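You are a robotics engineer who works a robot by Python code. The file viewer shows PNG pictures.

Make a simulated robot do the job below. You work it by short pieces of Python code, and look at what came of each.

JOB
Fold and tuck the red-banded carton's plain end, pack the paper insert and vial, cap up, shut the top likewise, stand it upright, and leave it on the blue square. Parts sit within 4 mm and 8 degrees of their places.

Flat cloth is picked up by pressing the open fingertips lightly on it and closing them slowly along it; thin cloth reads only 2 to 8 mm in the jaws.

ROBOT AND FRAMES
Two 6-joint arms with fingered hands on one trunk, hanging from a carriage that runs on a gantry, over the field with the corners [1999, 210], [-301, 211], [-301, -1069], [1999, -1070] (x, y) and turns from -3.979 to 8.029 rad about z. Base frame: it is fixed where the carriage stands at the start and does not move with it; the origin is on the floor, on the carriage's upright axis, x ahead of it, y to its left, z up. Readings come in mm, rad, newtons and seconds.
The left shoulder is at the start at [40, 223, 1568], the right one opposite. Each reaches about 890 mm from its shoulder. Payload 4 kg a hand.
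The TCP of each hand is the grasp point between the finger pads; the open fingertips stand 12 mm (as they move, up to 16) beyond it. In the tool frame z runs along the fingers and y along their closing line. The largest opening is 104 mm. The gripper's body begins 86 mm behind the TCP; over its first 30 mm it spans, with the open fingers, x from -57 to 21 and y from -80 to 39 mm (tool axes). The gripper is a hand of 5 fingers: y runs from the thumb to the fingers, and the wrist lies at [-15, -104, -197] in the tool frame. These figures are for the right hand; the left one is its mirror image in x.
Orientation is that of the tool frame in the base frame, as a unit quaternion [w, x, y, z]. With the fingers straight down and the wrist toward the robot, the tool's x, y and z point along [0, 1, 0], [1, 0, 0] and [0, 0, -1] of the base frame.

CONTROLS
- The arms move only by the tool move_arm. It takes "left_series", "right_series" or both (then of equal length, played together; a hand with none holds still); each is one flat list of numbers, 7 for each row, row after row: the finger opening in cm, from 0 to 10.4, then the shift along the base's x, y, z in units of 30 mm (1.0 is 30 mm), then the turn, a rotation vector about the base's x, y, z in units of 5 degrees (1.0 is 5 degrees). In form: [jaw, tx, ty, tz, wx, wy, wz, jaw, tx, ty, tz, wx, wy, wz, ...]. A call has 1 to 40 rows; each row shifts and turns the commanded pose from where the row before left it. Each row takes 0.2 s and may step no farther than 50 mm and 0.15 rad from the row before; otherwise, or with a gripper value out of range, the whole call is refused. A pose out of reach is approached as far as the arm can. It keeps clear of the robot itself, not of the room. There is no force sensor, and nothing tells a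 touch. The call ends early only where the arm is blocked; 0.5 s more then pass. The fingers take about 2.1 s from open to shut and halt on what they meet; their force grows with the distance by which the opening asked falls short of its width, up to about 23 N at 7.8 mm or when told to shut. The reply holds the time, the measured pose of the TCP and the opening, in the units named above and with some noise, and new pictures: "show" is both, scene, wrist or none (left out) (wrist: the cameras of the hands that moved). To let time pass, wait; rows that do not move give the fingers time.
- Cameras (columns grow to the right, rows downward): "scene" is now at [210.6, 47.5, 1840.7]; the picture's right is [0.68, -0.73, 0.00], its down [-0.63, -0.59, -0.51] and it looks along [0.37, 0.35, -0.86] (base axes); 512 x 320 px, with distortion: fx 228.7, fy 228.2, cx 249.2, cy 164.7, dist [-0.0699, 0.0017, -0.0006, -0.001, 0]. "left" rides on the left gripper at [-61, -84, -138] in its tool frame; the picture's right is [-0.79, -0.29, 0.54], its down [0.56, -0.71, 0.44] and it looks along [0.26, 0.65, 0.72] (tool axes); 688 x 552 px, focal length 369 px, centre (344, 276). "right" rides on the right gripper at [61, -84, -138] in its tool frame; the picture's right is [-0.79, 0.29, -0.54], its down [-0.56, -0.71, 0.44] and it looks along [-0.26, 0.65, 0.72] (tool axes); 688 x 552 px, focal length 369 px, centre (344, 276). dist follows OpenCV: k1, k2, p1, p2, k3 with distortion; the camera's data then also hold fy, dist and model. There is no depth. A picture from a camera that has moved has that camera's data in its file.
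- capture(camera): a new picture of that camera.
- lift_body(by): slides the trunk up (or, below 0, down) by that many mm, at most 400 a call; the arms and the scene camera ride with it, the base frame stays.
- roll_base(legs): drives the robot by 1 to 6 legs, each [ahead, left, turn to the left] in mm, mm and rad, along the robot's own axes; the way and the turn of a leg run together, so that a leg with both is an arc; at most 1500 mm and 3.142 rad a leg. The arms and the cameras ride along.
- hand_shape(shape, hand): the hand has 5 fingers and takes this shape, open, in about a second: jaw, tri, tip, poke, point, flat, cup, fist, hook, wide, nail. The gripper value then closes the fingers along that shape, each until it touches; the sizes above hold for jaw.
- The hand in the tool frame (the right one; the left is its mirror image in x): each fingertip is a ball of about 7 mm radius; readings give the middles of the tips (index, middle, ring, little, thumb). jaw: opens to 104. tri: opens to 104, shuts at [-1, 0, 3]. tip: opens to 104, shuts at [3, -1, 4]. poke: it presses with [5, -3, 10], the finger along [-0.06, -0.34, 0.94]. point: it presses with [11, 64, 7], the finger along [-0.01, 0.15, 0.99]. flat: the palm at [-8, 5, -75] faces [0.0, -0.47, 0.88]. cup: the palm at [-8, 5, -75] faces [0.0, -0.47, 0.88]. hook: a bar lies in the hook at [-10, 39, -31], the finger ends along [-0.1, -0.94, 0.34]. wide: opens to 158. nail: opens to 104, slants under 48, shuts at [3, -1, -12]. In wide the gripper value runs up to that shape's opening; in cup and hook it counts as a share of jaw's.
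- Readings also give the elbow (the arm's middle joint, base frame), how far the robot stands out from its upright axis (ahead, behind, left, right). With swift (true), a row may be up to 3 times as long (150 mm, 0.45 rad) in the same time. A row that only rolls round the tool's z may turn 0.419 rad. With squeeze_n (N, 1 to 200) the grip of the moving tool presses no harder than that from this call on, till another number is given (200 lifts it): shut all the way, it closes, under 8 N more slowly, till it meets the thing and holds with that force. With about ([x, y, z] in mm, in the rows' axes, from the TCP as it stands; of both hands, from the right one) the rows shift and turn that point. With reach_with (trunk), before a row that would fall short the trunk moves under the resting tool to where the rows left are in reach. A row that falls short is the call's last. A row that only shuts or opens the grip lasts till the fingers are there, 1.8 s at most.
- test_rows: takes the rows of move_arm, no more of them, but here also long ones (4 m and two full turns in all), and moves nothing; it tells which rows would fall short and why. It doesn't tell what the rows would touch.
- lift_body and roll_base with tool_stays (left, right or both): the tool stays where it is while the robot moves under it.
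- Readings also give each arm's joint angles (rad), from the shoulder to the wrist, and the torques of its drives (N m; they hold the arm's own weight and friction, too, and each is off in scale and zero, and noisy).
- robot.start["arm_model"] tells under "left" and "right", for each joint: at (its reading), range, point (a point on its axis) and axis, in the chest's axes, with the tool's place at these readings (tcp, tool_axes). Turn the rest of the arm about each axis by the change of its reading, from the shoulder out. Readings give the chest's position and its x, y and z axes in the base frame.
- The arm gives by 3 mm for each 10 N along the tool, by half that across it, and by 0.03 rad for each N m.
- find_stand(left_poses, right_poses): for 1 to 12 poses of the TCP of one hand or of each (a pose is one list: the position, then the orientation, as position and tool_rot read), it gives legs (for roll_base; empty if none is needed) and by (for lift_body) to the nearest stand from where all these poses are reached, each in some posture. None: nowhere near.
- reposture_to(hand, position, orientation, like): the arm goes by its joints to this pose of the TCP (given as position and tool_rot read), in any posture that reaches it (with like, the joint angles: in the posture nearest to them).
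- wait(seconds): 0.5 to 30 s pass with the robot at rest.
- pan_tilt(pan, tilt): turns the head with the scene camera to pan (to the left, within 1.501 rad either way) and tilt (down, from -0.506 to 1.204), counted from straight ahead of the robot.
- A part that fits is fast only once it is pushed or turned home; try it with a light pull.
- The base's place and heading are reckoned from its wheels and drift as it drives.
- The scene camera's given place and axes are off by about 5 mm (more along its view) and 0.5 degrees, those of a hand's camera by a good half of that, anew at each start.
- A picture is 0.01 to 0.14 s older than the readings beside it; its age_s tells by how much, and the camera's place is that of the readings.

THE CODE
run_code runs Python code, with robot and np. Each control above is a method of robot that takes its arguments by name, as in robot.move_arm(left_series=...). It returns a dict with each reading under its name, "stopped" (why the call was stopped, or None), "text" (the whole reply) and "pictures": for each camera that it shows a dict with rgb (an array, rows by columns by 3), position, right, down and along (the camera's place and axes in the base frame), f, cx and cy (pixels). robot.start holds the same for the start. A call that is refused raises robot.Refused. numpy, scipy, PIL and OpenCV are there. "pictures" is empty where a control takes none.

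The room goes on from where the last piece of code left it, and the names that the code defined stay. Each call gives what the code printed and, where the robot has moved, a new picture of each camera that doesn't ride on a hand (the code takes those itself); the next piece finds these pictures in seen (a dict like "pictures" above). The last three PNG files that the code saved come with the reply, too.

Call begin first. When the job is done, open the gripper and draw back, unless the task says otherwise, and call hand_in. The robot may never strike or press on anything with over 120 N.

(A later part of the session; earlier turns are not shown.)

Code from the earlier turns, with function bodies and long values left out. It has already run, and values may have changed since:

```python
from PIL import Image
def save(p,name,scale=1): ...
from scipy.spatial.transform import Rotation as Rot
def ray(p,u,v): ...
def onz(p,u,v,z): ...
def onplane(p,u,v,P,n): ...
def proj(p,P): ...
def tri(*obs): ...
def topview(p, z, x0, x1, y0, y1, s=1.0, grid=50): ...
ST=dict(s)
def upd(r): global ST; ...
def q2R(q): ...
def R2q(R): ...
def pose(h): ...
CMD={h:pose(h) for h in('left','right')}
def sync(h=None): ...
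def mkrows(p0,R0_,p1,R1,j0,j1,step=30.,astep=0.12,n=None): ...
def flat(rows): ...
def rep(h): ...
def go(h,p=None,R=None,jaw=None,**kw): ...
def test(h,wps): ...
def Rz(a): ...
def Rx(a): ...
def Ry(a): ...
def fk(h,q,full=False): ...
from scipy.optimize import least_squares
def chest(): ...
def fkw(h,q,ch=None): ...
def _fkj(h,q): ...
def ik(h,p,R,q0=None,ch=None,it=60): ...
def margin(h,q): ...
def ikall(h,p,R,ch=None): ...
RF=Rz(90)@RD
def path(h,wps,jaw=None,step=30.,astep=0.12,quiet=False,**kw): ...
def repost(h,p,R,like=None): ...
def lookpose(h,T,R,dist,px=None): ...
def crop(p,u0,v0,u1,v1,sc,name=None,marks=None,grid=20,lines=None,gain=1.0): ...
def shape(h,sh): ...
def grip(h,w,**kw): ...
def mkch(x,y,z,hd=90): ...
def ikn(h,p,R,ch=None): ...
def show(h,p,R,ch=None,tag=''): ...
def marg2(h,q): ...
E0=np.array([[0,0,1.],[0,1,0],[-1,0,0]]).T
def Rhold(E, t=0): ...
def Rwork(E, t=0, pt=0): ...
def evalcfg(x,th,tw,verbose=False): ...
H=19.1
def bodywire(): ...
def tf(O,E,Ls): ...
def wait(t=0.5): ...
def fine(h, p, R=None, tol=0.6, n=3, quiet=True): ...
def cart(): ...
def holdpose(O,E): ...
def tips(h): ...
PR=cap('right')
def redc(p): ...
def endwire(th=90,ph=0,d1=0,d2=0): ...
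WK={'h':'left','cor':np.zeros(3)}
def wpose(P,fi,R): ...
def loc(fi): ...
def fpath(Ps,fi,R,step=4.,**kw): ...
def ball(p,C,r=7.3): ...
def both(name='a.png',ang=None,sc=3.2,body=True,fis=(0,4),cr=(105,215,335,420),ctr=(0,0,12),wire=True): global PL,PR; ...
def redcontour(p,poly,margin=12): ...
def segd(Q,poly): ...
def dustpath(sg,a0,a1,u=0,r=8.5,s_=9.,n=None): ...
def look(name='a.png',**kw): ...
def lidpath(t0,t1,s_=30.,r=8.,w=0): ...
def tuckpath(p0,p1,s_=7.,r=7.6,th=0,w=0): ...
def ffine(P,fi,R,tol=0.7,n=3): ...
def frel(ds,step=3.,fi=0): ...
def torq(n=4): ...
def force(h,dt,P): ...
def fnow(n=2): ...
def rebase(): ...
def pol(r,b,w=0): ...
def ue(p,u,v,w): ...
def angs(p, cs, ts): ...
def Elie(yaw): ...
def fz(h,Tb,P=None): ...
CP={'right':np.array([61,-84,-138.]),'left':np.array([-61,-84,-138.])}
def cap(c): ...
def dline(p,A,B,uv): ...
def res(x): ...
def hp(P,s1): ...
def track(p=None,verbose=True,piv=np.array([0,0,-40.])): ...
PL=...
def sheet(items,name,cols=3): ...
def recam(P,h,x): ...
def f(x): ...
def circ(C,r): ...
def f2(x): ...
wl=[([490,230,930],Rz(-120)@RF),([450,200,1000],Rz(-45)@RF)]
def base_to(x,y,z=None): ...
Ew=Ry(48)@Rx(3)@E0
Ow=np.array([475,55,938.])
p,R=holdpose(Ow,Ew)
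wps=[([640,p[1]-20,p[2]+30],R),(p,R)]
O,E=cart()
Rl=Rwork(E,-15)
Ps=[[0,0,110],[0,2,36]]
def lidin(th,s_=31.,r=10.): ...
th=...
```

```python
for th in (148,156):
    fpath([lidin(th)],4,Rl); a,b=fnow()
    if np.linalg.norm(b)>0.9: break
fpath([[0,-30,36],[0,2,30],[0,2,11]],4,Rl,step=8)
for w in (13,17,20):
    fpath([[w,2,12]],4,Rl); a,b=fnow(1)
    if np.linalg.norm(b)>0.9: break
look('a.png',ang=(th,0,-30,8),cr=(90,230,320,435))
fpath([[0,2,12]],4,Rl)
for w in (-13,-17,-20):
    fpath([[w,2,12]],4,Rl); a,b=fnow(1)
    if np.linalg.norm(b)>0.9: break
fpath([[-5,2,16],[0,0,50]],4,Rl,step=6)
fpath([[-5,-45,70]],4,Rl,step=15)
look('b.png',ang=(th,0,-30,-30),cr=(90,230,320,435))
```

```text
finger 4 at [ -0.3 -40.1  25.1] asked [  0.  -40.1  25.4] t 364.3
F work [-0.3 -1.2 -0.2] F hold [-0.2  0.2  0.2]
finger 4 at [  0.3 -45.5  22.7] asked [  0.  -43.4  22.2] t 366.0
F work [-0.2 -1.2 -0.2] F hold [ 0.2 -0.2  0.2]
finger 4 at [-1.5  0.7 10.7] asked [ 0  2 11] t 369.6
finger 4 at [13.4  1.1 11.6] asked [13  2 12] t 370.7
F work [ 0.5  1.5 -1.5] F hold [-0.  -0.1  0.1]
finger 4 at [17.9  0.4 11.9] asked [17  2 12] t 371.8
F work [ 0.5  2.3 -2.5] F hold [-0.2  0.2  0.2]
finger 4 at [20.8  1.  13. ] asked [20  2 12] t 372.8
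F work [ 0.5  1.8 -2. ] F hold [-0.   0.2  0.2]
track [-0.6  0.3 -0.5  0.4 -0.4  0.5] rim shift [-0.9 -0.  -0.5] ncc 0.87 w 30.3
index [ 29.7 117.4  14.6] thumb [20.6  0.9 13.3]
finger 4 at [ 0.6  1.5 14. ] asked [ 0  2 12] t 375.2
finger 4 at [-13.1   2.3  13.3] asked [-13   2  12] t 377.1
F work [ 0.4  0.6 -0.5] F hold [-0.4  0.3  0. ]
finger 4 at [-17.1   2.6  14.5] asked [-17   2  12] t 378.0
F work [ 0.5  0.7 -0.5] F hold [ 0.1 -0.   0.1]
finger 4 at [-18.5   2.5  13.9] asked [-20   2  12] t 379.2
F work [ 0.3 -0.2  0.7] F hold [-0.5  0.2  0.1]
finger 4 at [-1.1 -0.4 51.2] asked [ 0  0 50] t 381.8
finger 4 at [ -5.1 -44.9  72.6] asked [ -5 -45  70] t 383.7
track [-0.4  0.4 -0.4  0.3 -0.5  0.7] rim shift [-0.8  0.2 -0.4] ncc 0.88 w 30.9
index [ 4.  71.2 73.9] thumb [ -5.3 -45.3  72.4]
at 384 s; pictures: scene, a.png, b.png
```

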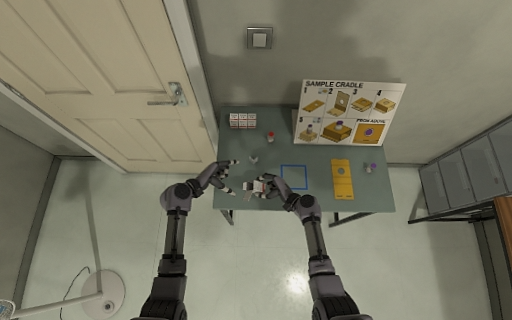

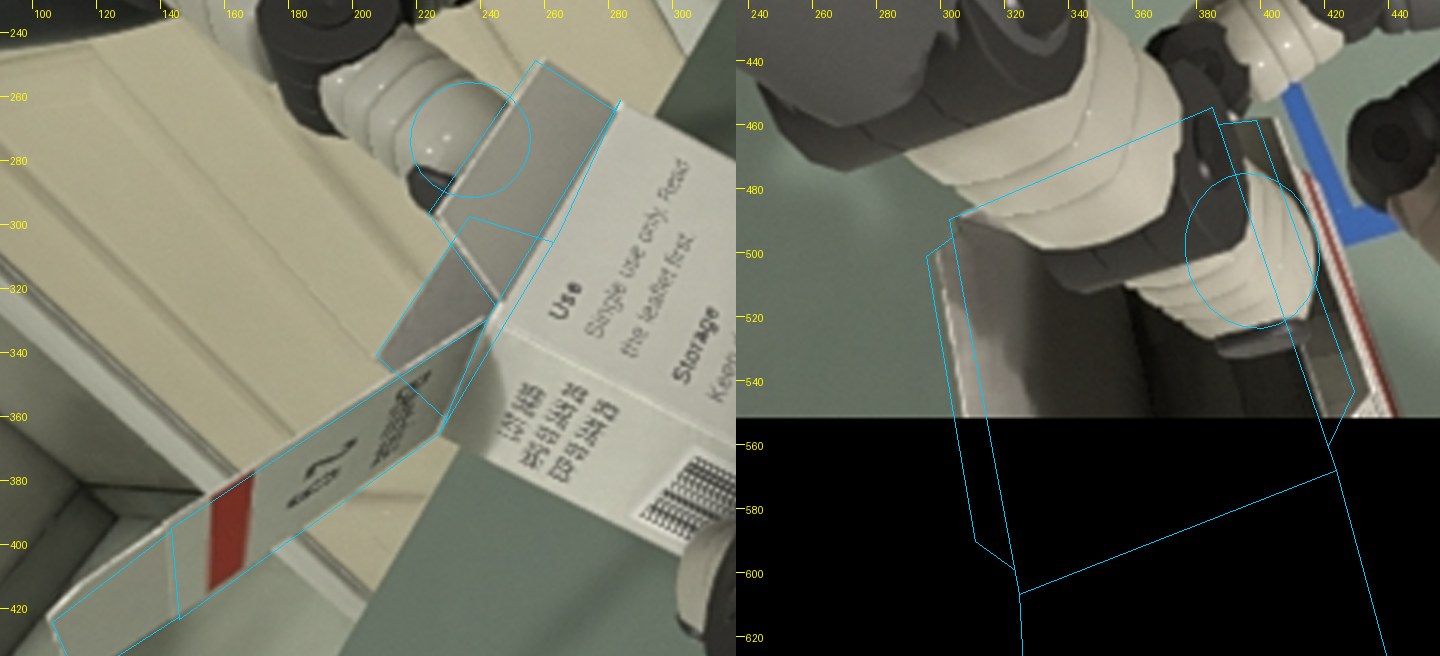

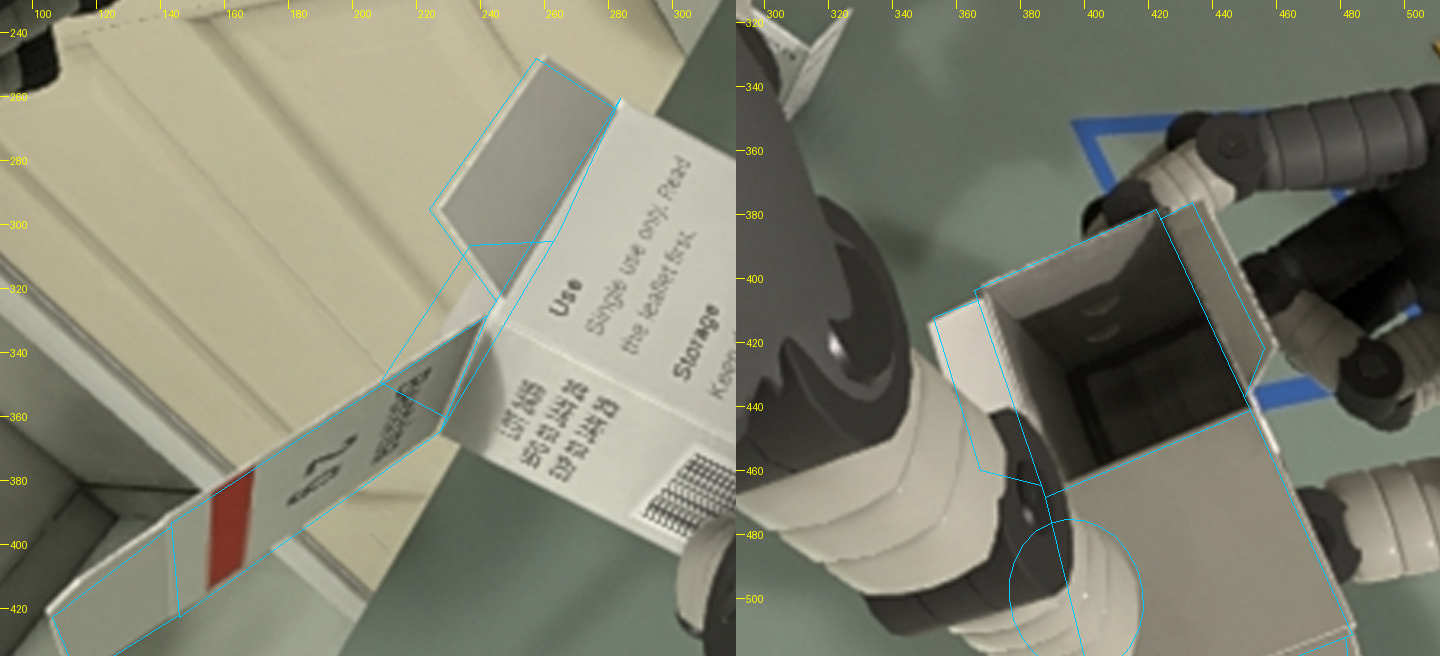

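```python
WORK={'base':np.array(ST['chest position']),'right':(CMD['right'][0].copy(),CMD['right'][1].copy())}
fpath([[-5,-45,120]],4,Rl,step=20)
wl=[([230,-30,1020],Rz(-10)@RF)]; print(test('left',wl)); path('left',wl,step=25)
pr=CMD['right'][0]+[170,-130,80]; print(test('right',[(pr,None)])); go('right',pr,step=20)
shape('left','tri'); grip('left',2.2)
base_to(820,-170,1525); r=upd(robot.pan_tilt(pan=1.0,tilt=1.2))
def Eins(a): 
    w=np.array([np.cos(np.radians(a)),np.sin(np.radians(a)),0]); e=np.array([0,0,1.]); return np.array([w,np.cross(e,w),e]).T
Ei=Eins(128.7); Ri=Rwork(Ei,-15); Ap=np.array([487.8,193.4,847])
Pi=Ap+Ei@[14.5,-0.6,-8]-Ri@[0,0,3]
wl=[([490,200,960],Rz(30)@RF),([480,200,930],Rz(80)@RF),(Pi+[0,0,60],Ri)]
print(test('left',wl+[(Pi,Ri)]))
```

```text
finger 4 at [ -1.7 -45.6 120.7] asked [ -5 -45 120] t 385.2
every row is in reach
left fingertips at the last pose, as now bent (base frame): [[251.0, 25.0, 1018.0], [219.0, -33.0, 1068.0], [203.0, -33.0, 1076.0], [187.0, -33.0, 1082.0], [220.0, -89.0, 1019.0]]
left pos [ 228.6  -31.8 1018. ] err [-1.4 -1.8 -2. ] aerr [ 0.   0.  -0.2] w 101.1 t 387.5
every row is in reach
right fingertips at the last pose, as now bent (base frame): [[667.0, -51.0, 993.0], [676.0, -51.0, 979.0], [743.0, -80.0, 1000.0], [757.0, -82.0, 990.0], [671.0, -100.0, 986.0]]
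right pos [673.7 -73.5 987.6] err [-0.601 -0.152 -0.982] aerr [ 0.2 -0.1 -0.2] w 30.9 t 390.4
tri 101.0 [[-11.5, 57.6, 2.9], [9.7, 52.9, 5.0], [26.3, -7.7, -54.9], [42.2, -9.3, -61.1], [-0.5, -58.9, 1.9]]
[819.7, -178.4, 1.602] [822.5, -173.4, 1525.3] R [ 995.   157.2 1002. ] L [ 552.   200.9 1033. ]
every row is in reach
left fingertips at the last pose, as now bent (base frame): [[461.0, 198.0, 840.0], [471.0, 185.0, 836.0], [510.0, 177.0, 888.0], [522.0, 165.0, 891.0], [494.0, 216.0, 839.0]]
at 399 s; pictures: scene
```

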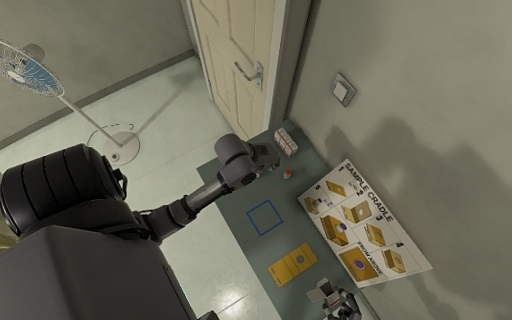

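```python
wl[-1]=(Pi+[0,0,45]-Ei[:,0]*12,Ri)
path('left',wl,step=20,astep=0.12); wait(0.5)
def inswire(Ap,a1=128.7,a2=41.7,L=25.8,Hh=48.6,E=None):
    d1=np.array([np.cos(np.radians(a1)),np.sin(np.radians(a1)),0])*L; d2=np.array([np.cos(np.radians(a2)),np.sin(np.radians(a2)),0])*L; z=np.array([0,0,-Hh])
    return [np.array([Ap+d1,Ap,Ap+d2,Ap+d2+z,Ap+z,Ap+d1+z,Ap+d1]),np.array([Ap,Ap+z])]
P=cap('left'); u,v=proj(P,Ap); crop(P,int(u-90),int(v-90),int(u+70),int(v+70),6,'a.png',grid=10,lines=inswire(Ap),gain=1.2)
```

```text
left pos [489.  194.  886.8] err [ 1.809 -1.12  -0.098] aerr [ 0.2 -0.   0. ] w 20.8 t 404.0
at 404 s; pictures: scene, a.png
```

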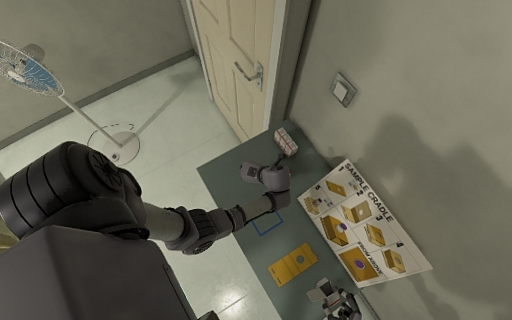

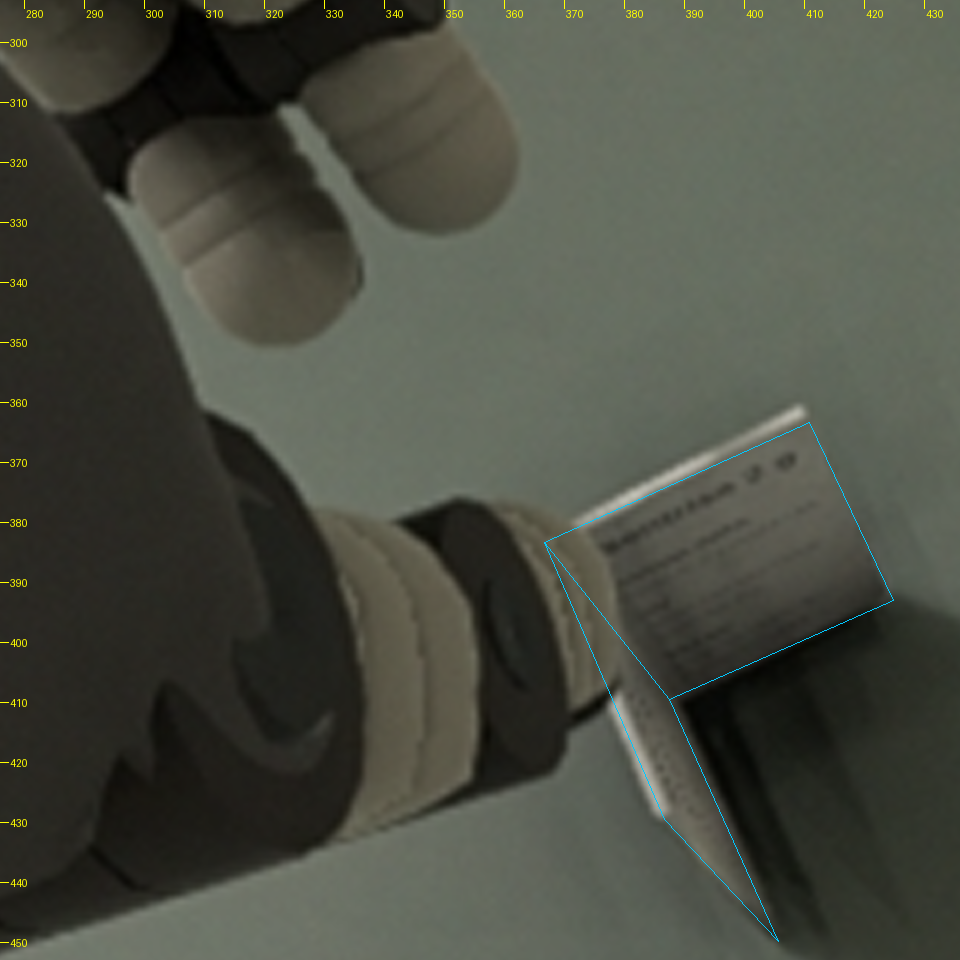

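```python
Ap=Ap+Ei@[0,0.6,0]
Pi=Ap+Ei@[14.5,-0.6,-8]-Ri@[0,0,3]
go('left',Pi+[0,0,24],Ri,step=8); wait(0.5); fine('left',Pi+[0,0,24])
go('left',CMD['left'][0]+[0,0,-24],step=4); wait(0.5); fine('left',Pi,tol=1.0,n=2)
print([(Ei.T@(t-Ap)).round(1) for t in tips('left')[[0,1,4]]])
P=cap('left'); crop(P,280,280,440,440,6,'a.png',grid=10,lines=inswire(Ap),gain=1.2)
```

```text
left pos [479.  202.3 864.2] err [-0.219 -1.81  -1.698] aerr [ 0.  -0.1  0. ] w 20.8 t 405.7
left fine err [-0.219  0.59  -1.098]
left pos [479.5 203.3 842.1] err [ 0.822 -1.741  0.909] aerr [ 0.  -0.1  0. ] w 20.8 t 409.5
left fine err [ 0.881 -1.21  -1.898]
[array([19.3, 18.6, -9.4]), array([  4.1,  18.1, -13.8]), array([ 13.6, -19.6,  -9.9])]
at 411 s; pictures: scene, a.png
```

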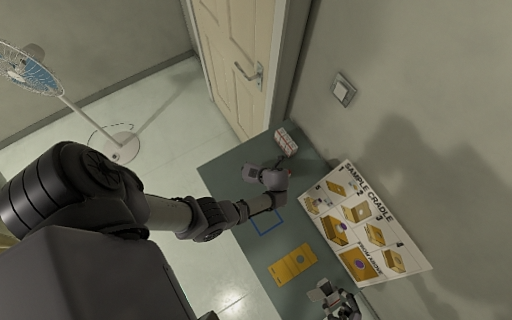

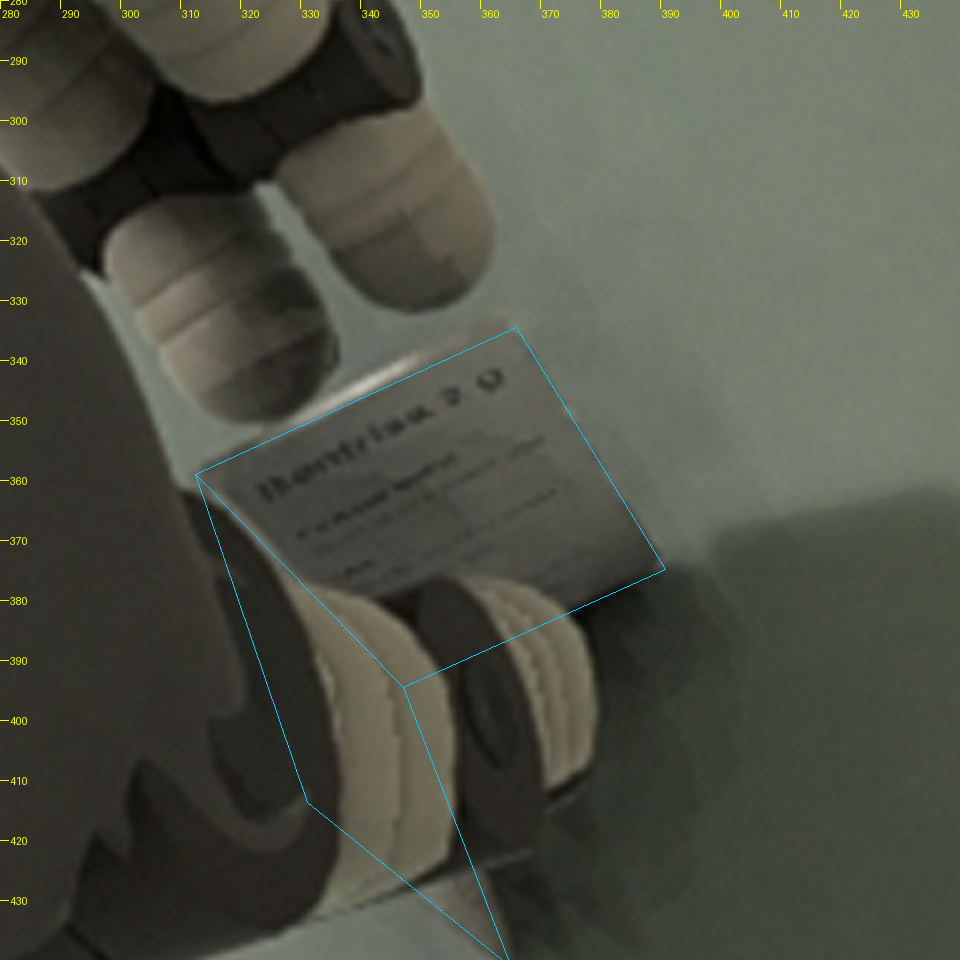

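```python
go('left',CMD['left'][0]+Ei@[1.2,0,2.5],step=3); wait(0.5)
print([(Ei.T@(t-Ap)).round(1) for t in tips('left')[[0,1,4]]])
grip('left',0.9,squeeze_n=4); wait(0.5); print(ST['left_gripper_width'],[(Ei.T@(t-Ap)).round(1) for t in tips('left')[[0,1,4]]])
P=cap('left'); crop(P,280,280,440,440,5,'a.png',grid=10,lines=inswire(Ap),gain=1.2)
grip('left',0.0,squeeze_n=4); wait(1.0); print(ST['left_gripper_width'],[(Ei.T@(t-Ap)).round(1) for t in tips('left')[[0,1,4]]])
P=cap('left'); crop(P,280,280,440,440,5,'b.png',grid=10,lines=inswire(Ap),gain=1.2)
```

```text
left pos [479.3 205.4 842.5] err [ 0.134  0.002 -0.287] aerr [-0.  -0.2  0. ] w 20.8 t 411.6
[array([21.9, 17.6, -6.9]), array([  6.7,  17.1, -11.3]), array([ 16.2, -20.6,  -7.4])]
9.6 [array([20.8,  9.4, -6. ]), array([  6.1,  10.9, -11.1]), array([ 15.6, -14.3,  -7.5])]
0.2 [array([21.5,  4.4, -6.8]), array([  6.5,   2.6, -10.6]), array([15.7, -8.9, -7.2])]
at 416 s; pictures: scene, a.png, b.png
```

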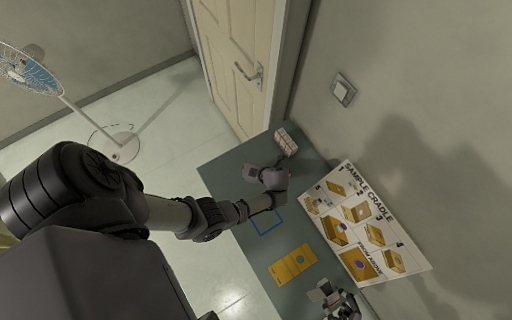

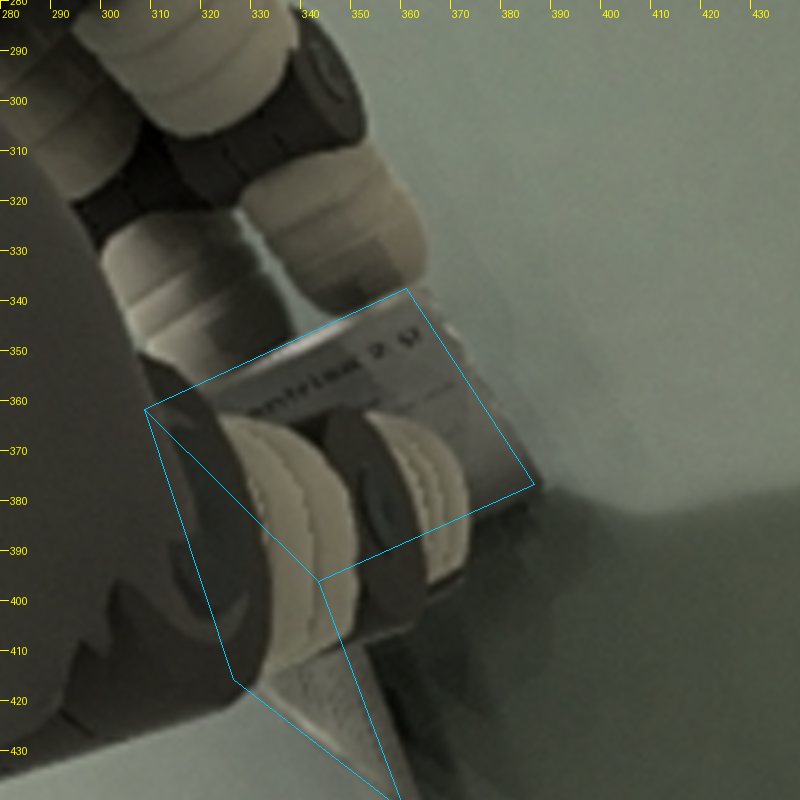

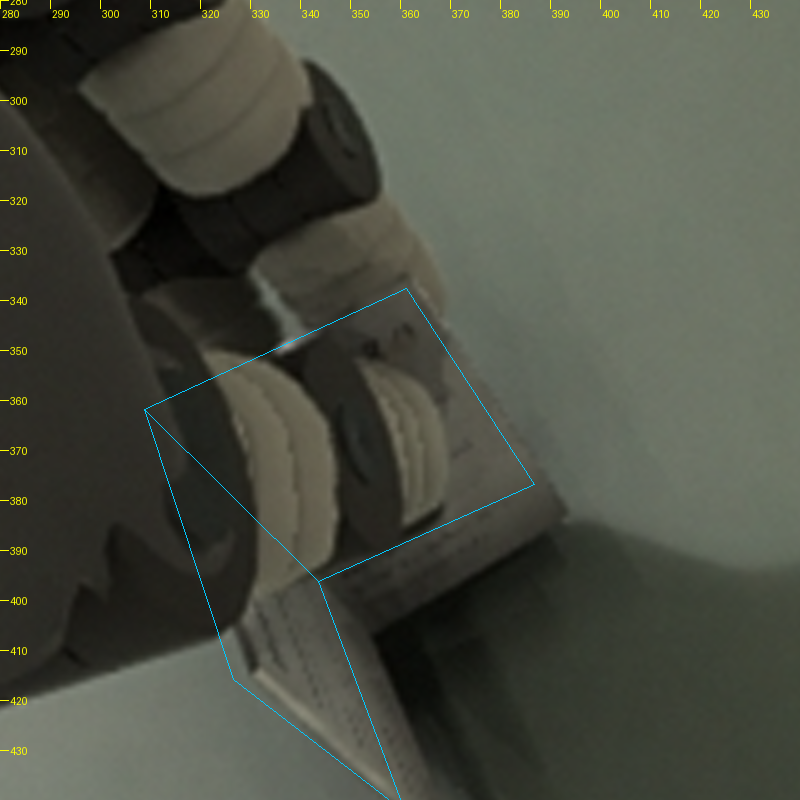

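```python
go('left',CMD['left'][0]+[0,0,24],step=6); go('left',CMD['left'][0]+[0,0,50],step=12); wait(0.5)
P=cap('left'); crop(P,280,300,440,480,5,'a.png',grid=10,gain=1.3); print(ST['left_gripper_width'],ST['left_fingertips'])
```

```text
left pos [480.  203.3 867.2] err [ 0.834 -2.098  0.413] aerr [ 0.1 -0.1  0. ] w 0.2 t 417.2
left pos [479.4 204.1 916.7] err [ 0.234 -1.298 -0.087] aerr [ 0.1 -0.1  0. ] w 0.2 t 418.7
0.2 [[-5.8, 5.9, 3.9], [9.7, 4.1, 3.7], [27.4, -5.3, -62.5], [42.7, -8.3, -67.1], [-0.1, -7.4, 2.8]]
at 419 s; pictures: scene, a.png
```

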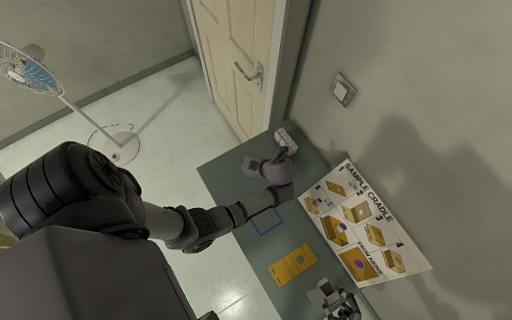

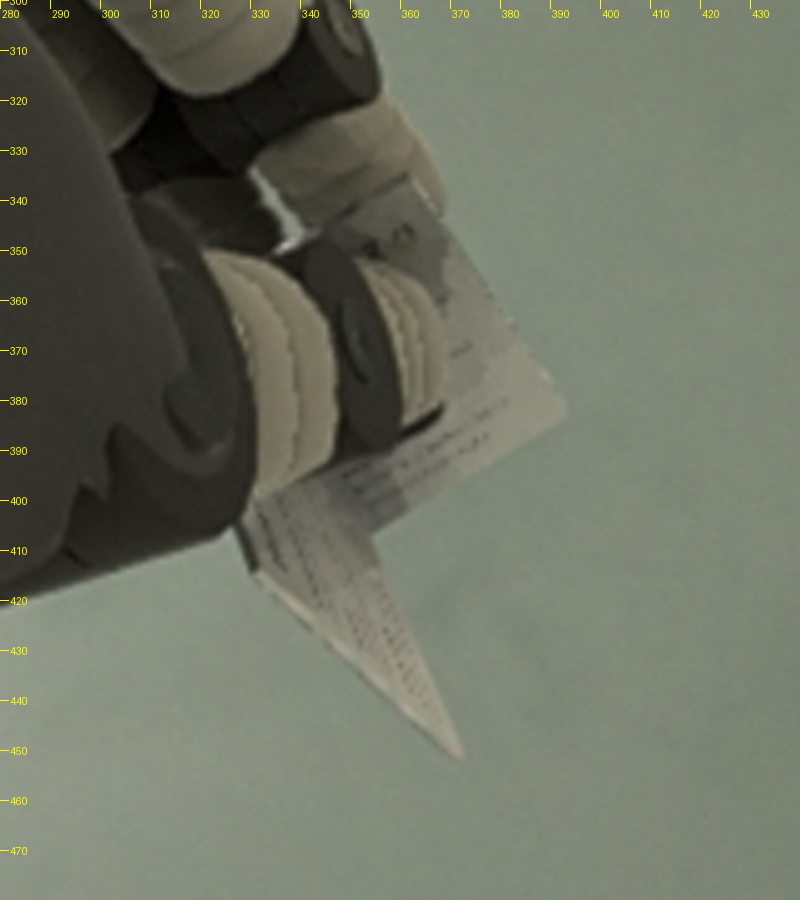

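```python
IL=25.8;IH=48.6;a2=np.radians(-87.)
INS={'apex':np.array([0,0,0.]),'e1':np.array([IL,0,0]),'e2':np.array([IL*np.cos(a2),IL*np.sin(a2),0])}
for k in list(INS): INS[k+'b']=INS[k]-[0,0,IH]
INSW=[np.array([INS[k] for k in('e1','apex','e2','e2b','apexb','e1b','e1')]),np.array([INS['apex'],INS['apexb']])]
p,R=pose('left'); IHOLD={'O':Ri.T@(Ap-Pi)+[0,0,0],'E':Ri.T@Ei}
def inspose(): p,R=pose('left'); return p+R@IHOLD['O'],R@IHOLD['E']
def fitins(obsl,prior=0.3):
    O0,E0_=inspose(); piv=np.array([14,0,-8.])
    def mk(x): E=E0_@Rot.from_rotvec(np.radians(x[3:])).as_matrix(); return O0+E0_@(piv+x[:3])-E@piv,E
    def f(x):
        O,E=mk(x); return np.r_[np.concatenate([proj(P,O+E@(INS[k]+np.array(d)))-[u,v] for P,k,d,u,v in obsl]),x[:3]*prior,x[3:]*0.05]
    o=least_squares(f,np.zeros(6)); O,E=mk(o.x); p,R=pose('left'); IHOLD['O']=R.T@(O-p); IHOLD['E']=R.T@E; print(o.x.round(1),o.fun[:-6].round(1))
z3=[0,0,0]
fitins([(P,'e1',z3,362,335),(P,'e1b',[0,-.6,0],393.5,382),(P,'apexb',[1,-1,0],354,407),(P,'e2',z3,330,414.5),(P,'e2b',z3,373,452)])
IOBS=[(362,335),(393.5,382),(354,407),(330,414.5),(373,452)]
wl=[([490,200,960],Rz(80)@RF),([520,200,1000],Rz(30)@RF),([530,190,1030],Rz(-10)@RF)]; print(test('left',wl)); path('left',wl,step=20,astep=0.1)
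base_to(492,-400,1510); r=upd(robot.pan_tilt(pan=0,tilt=1.2))
Ew=Ry(48)@Rx(0)@E0; Ow=np.array([ST['chest position'][0]-18,ST['chest position'][1]+460,938.]); p,R=holdpose(Ow,Ew); show('right',p,R)
def inshand(O,E): R=E@IHOLD['E'].T; return O-R@IHOLD['O'],R
for e_ in (90,14): show('left',*inshand(Ow+Ew@[-16,16,e_],Ew))
wps=[([640,p[1]-20,p[2]+30],R),(p,R)]
print(test('right',wps)); path('right',wps,step=20,astep=0.1); wait(0.5); track()
```

```text
[-0.1 -1.2  1.8 -6.1 -2.1  4.9] [-0.8 -0.2  0.9  0.8 -0.2 -0.1  0.6  0.1 -0.5 -0.6]
every row is in reach
left fingertips at the last pose, as now bent (base frame): [[537.0, 193.0, 1026.0], [521.0, 194.0, 1026.0], [502.0, 187.0, 1093.0], [486.0, 188.0, 1098.0], [529.0, 181.0, 1027.0]]
left pos [ 529.   189.8 1029.3] err [-1.  -0.2 -0.7] aerr [ 0.   0.2 -0.2] w 0.2 t 424.5
[487.0, -399.8, 1.589] [487.0, -398.6, 1510.8] R [666.5 -69.1 987.8] L [ 199.2  -33.2 1016.2]
 right [ 0.03 -0.09  0.    1.25  1.18 -0.76 -0.35] err 0.0 m 0.31
 left [-0.05 -0.05  0.    1.63  1.   -0.87 -0.15] err 0.0 m 0.35
 left [ 0.01 -0.14  0.    1.38  1.06 -0.77 -0.37] err 0.0 m 0.26
every row is in reach
right fingertips at the last pose, as now bent (base frame): [[490.0, 85.0, 913.0], [498.0, 85.0, 899.0], [567.0, 58.0, 919.0], [580.0, 57.0, 909.0], [495.0, 36.0, 907.0]]
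right pos [496.7  62.7 910.2] err [-1.464 -0.117  1.49 ] aerr [ 0.2 -0.1 -0.3] w 30.9 t 433.7
track [-0.4  0.5 -0.7  0.4 -0.5  0.6] rim shift [-0.7  0.3 -0.7] ncc 0.87 w 30.9
at 434 s; pictures: scene
```

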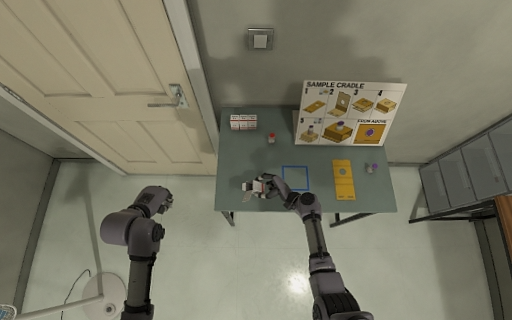

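```python
def insto(P_,step=8,ez=-1.5,**kw):
    O,E=cart(); p,R=inshand(O+E@(np.array(P_,float)+WK['cor']),E@Rz(ez)); return go('left',p,R,step=step,quiet=True,**kw)
def insloc():
    O,E=cart(); Oi,Ei_=inspose(); return {k:(E.T@(Oi+Ei_@v-O)-WK['cor']).round(1) for k,v in INS.items()}
def look2(name,Ls,cr=(100,200,330,405),sc=3.2,ctr=(0,0,10)):
    global PR,PL
    wait(0.5); track(); PR=cap('right');PL=cap('left'); O,E=cart()
    u,v=proj(PL,O+E@np.array(ctr,float)); c=tuple(int(x) for x in (u-110,v-112,u+110,v+93))
    L=tf(O,E,bodywire()[:1]); 
    a=crop(PR,*cr,sc,lines=L+[l-E@WK['cor'] for l in Ls()]); b=crop(PL,*c,sc,lines=[l+E@WK['cor'] for l in L]+Ls())
    im=Image.new('RGB',(a.width+b.width,max(a.height,b.height))); im.paste(a,(0,0)); im.paste(b,(a.width,0)); im.save(name)
insto([-15,15,140],step=20,astep=0.1); insto([-15,15,66])
look2('a.png',lambda:tf(*inspose(),INSW)); print(insloc())
```

```text
track [-0.4  0.6 -0.7  0.4 -0.5  0.5] rim shift [-0.8  0.3 -0.7] ncc 0.87 w 30.9
{'apex': array([-15.8,  16.7,  65.3]), 'e1': array([10. , 16.2, 65.3]), 'e2': array([-15. ,  -9.1,  65.3]), 'apexb': array([-15.7,  16.7,  16.7]), 'e1b': array([10.1, 16.2, 16.7]), 'e2b': array([-14.9,  -9. ,  16.7])}
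at 440 s; pictures: scene, a.png
```

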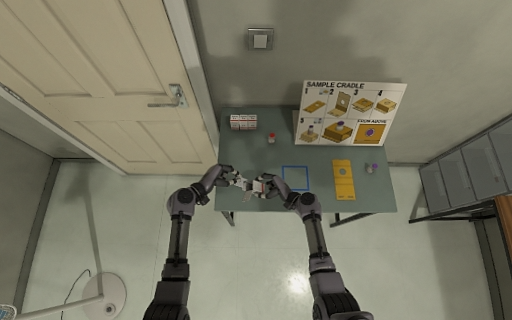

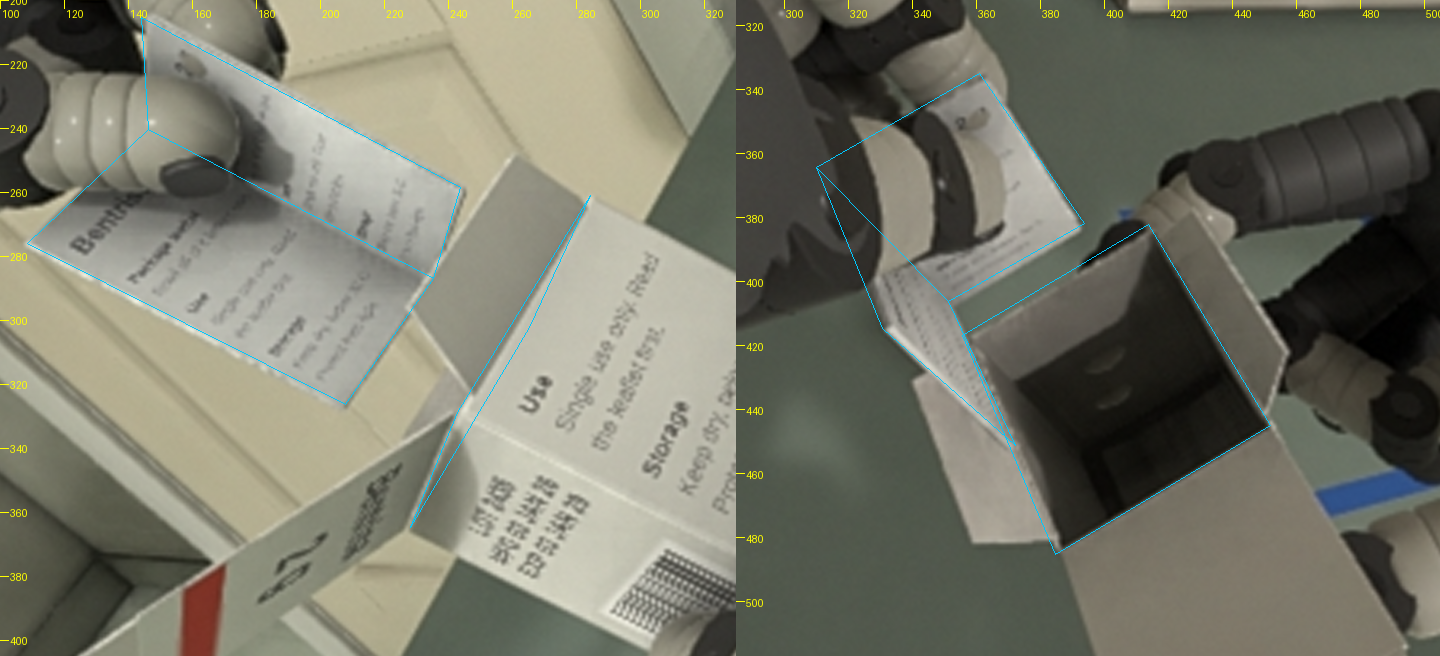

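```python
def lrel(ds,step=4.): frel(ds,step=step,fi=1)
T0,_=torq(2)
d=np.array([-14.8,14.8,65.3])-insloc()['apex']; lrel([d]); lrel([[0,0,-25]]); fnow(1)
look2('a.png',lambda:tf(*inspose(),INSW)); print(insloc(),loc(0),loc(1),loc(4))
d=np.array([-15.8,15.5,0])-insloc()['apex']; d[2]=8.5-min(loc(0)[2],loc(1)[2]); print(d); lrel([d]); fnow(1)
look2('b.png',lambda:tf(*inspose(),INSW)); print(insloc(),loc(0),loc(1),loc(4))
```

```text
at [-7.9 18.7 54.7]
at [-5.4 18.7 30.3]
F work [ 0.6  0.6 -1.2] F hold [ 0.1 -0.   0.2]
track [-0.4  0.6 -0.7  0.4 -0.5  0.5] rim shift [-0.8  0.3 -0.7] ncc 0.87 w 30.9
{'apex': array([-11.6,  13.1,  42. ]), 'e1': array([14.2, 12.6, 42.1]), 'e2': array([-10.7, -12.7,  41.9]), 'apexb': array([-11.4,  13.4,  -6.6]), 'e1b': array([14.4, 12.8, -6.5]), 'e2b': array([-10.6, -12.4,  -6.7])} [ 9.764 19.908 33.588] [-5.691 18.953 30.035] [ 2.755  6.914 30.808]
[ -4.2     2.4   -21.535]
at [-11.4  20.6   6.1]
F work [ 0.5  1.8 -2.4] F hold [ 0.7  0.4 -0.2]
track [-0.7  0.6 -0.8  0.4 -1.8  0.1] rim shift [-2.   0.3 -0.8] ncc 0.88 w 29.5
{'apex': array([-16.5,  14.6,  20. ]), 'e1': array([ 9.3, 14.2, 19.5]), 'e2': array([-15.5, -11.2,  19.9]), 'apexb': array([-17.5,  14.6, -28.6]), 'e1b': array([  8.3,  14.3, -29.1]), 'e2b': array([-16.5, -11.1, -28.7])} [ 5.205 20.57  10.444] [-10.353  20.308   6.387] [-2.402  8.438  8.439]
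at 447 s; pictures: scene, a.png, b.png
```

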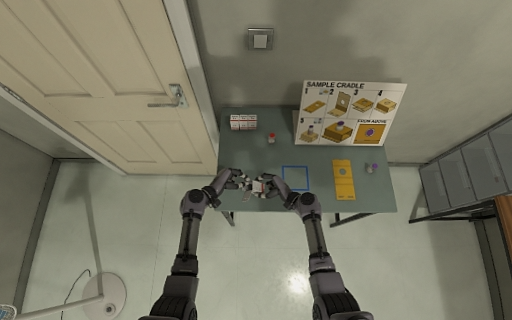

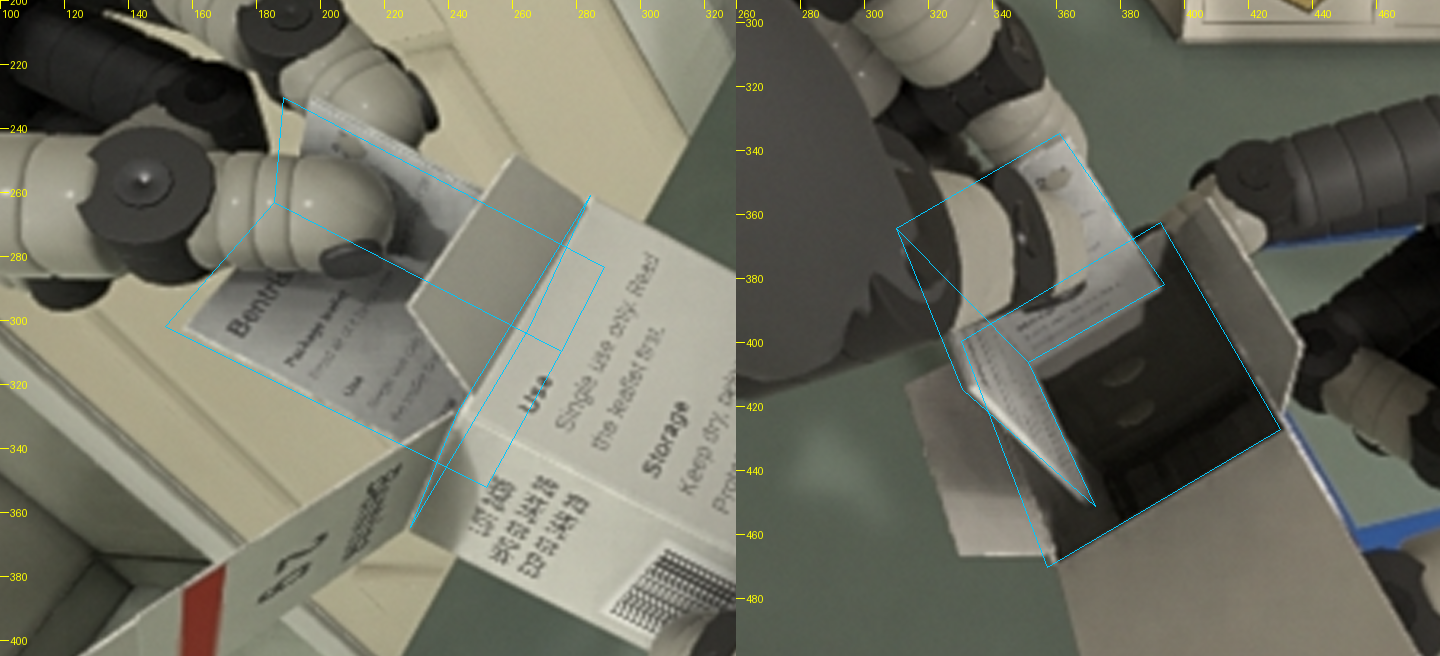

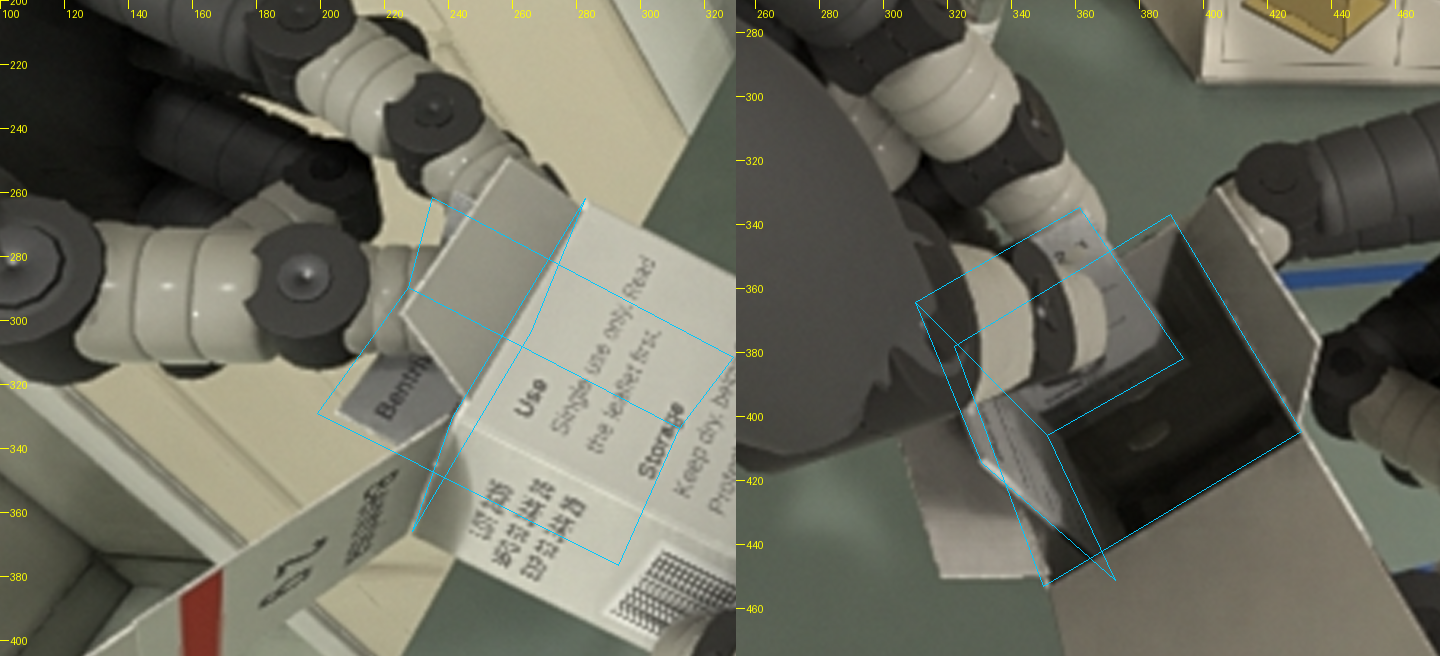

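```python
lrel([[0.5,1.0,0]])
grip('left',1.4); wait(1.0)
look2('a.png',lambda:[])
lrel([[0,0,45]],step=6)
look2('b.png',lambda:[])
```

```text
at [-9.1 21.2  6.4]
track [-0.4  0.8 -0.5 -0.3 -0.7  0.8] rim shift [-0.9  0.9 -0.5] ncc 0.88 w 30.8
at [-9.  32.6 53.8]
track [-0.5  0.4 -0.8  0.6 -0.5  0.3] rim shift [-0.9 -0.  -0.8] ncc 0.87 w 30.4
at 454 s; pictures: scene, a.png, b.png
```

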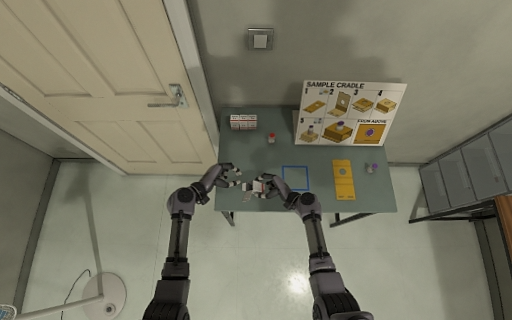

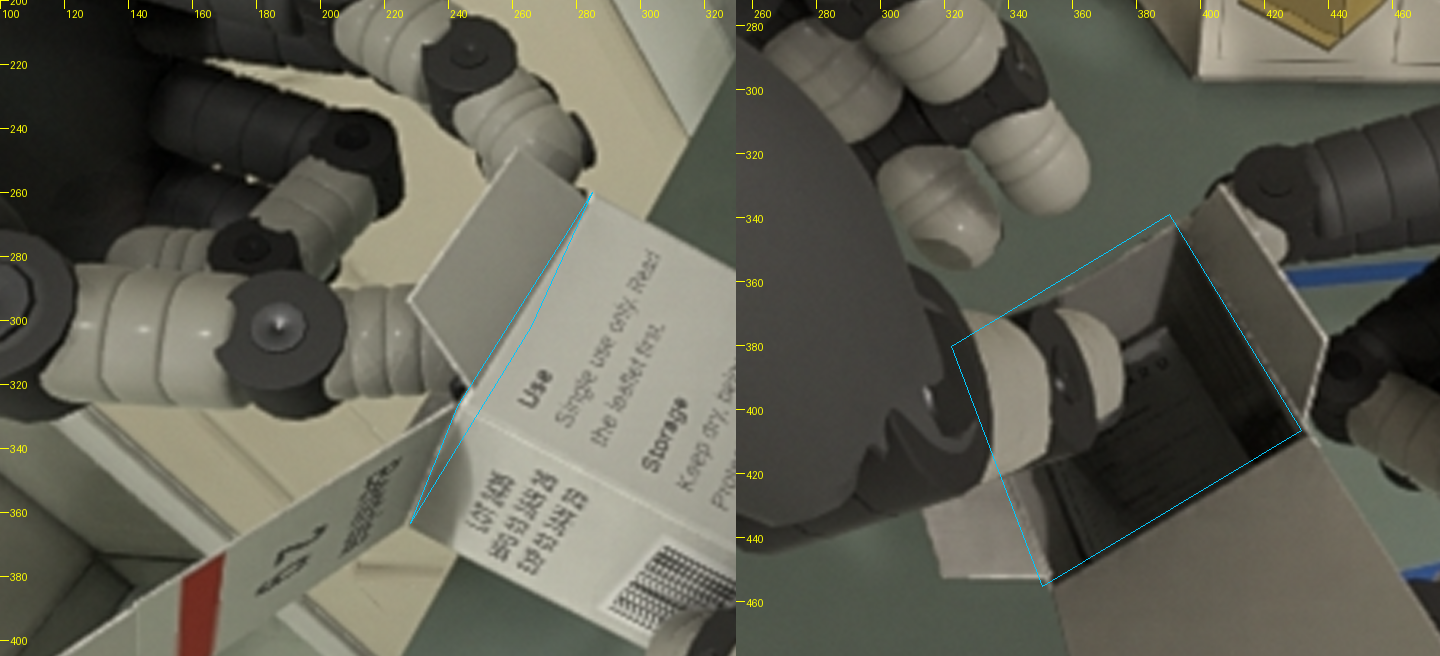

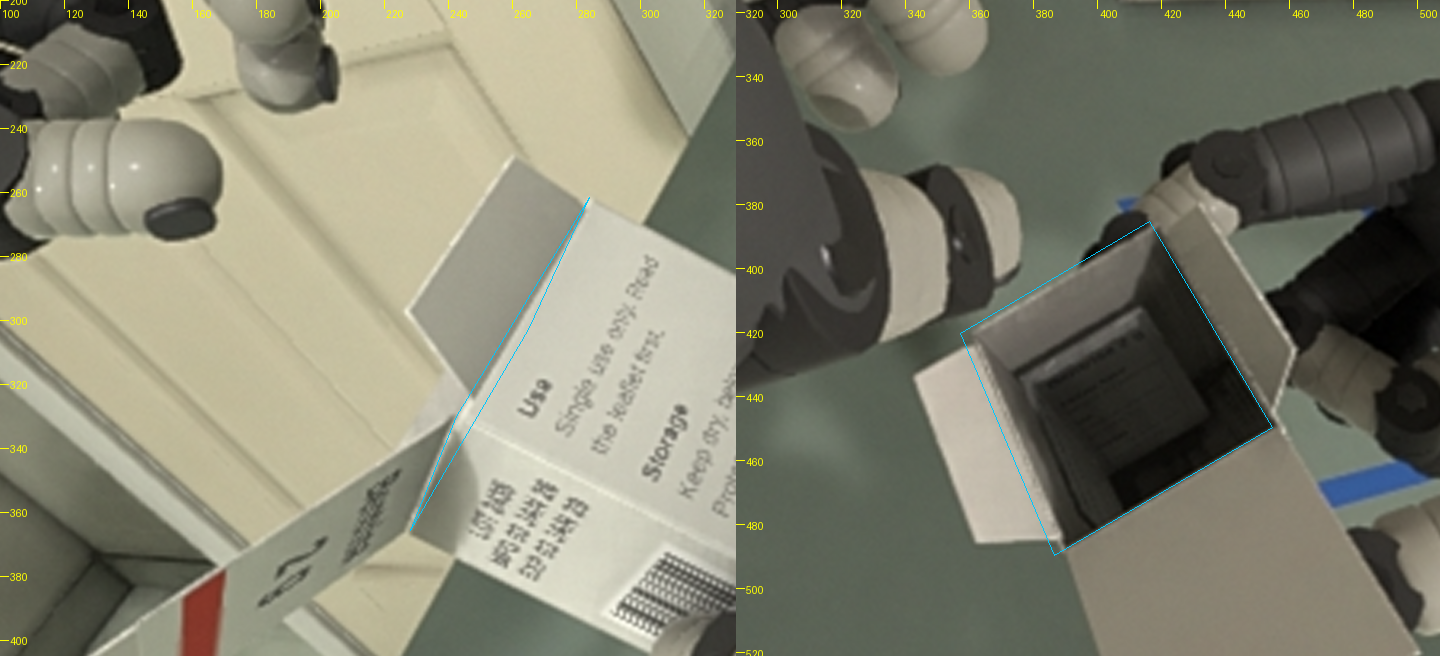

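```python
def axview(name='a.png',cu=(0,0),dist=190,Ls=None):
    O,E=cart(); Rl=Rwork(E,-3,-20); pl=O+E@[cu[0],cu[1],dist]-Rl@CP['left']
    wps=[(pl+E@[0,0,45],Rl),(pl,Rl)]; t=test('left',wps)
    if 'every row' not in t: print(t); return
    path('left',wps,step=15); wait(0.5); track(); O,E=cart(); P=cap('left'); u,v=proj(P,O)
    crop(P,int(u-80),int(v-75),int(u+80),int(v+75),6.5,name,gain=1.9,grid=10,lines=None if Ls is None else tf(O+E@WK['cor'],E,Ls)); return P
PA=axview()
```

```text
left pos [406.6  93.  926.5] err [0.464 0.364 1.373] aerr [0.1 0.1 0.3] w 12.6 t 455.9
track [-0.5  0.3 -0.8  0.6 -0.5  0.4] rim shift [-0.8 -0.1 -0.8] ncc 0.87 w 30.4
at 456 s; pictures: scene, a.png
```

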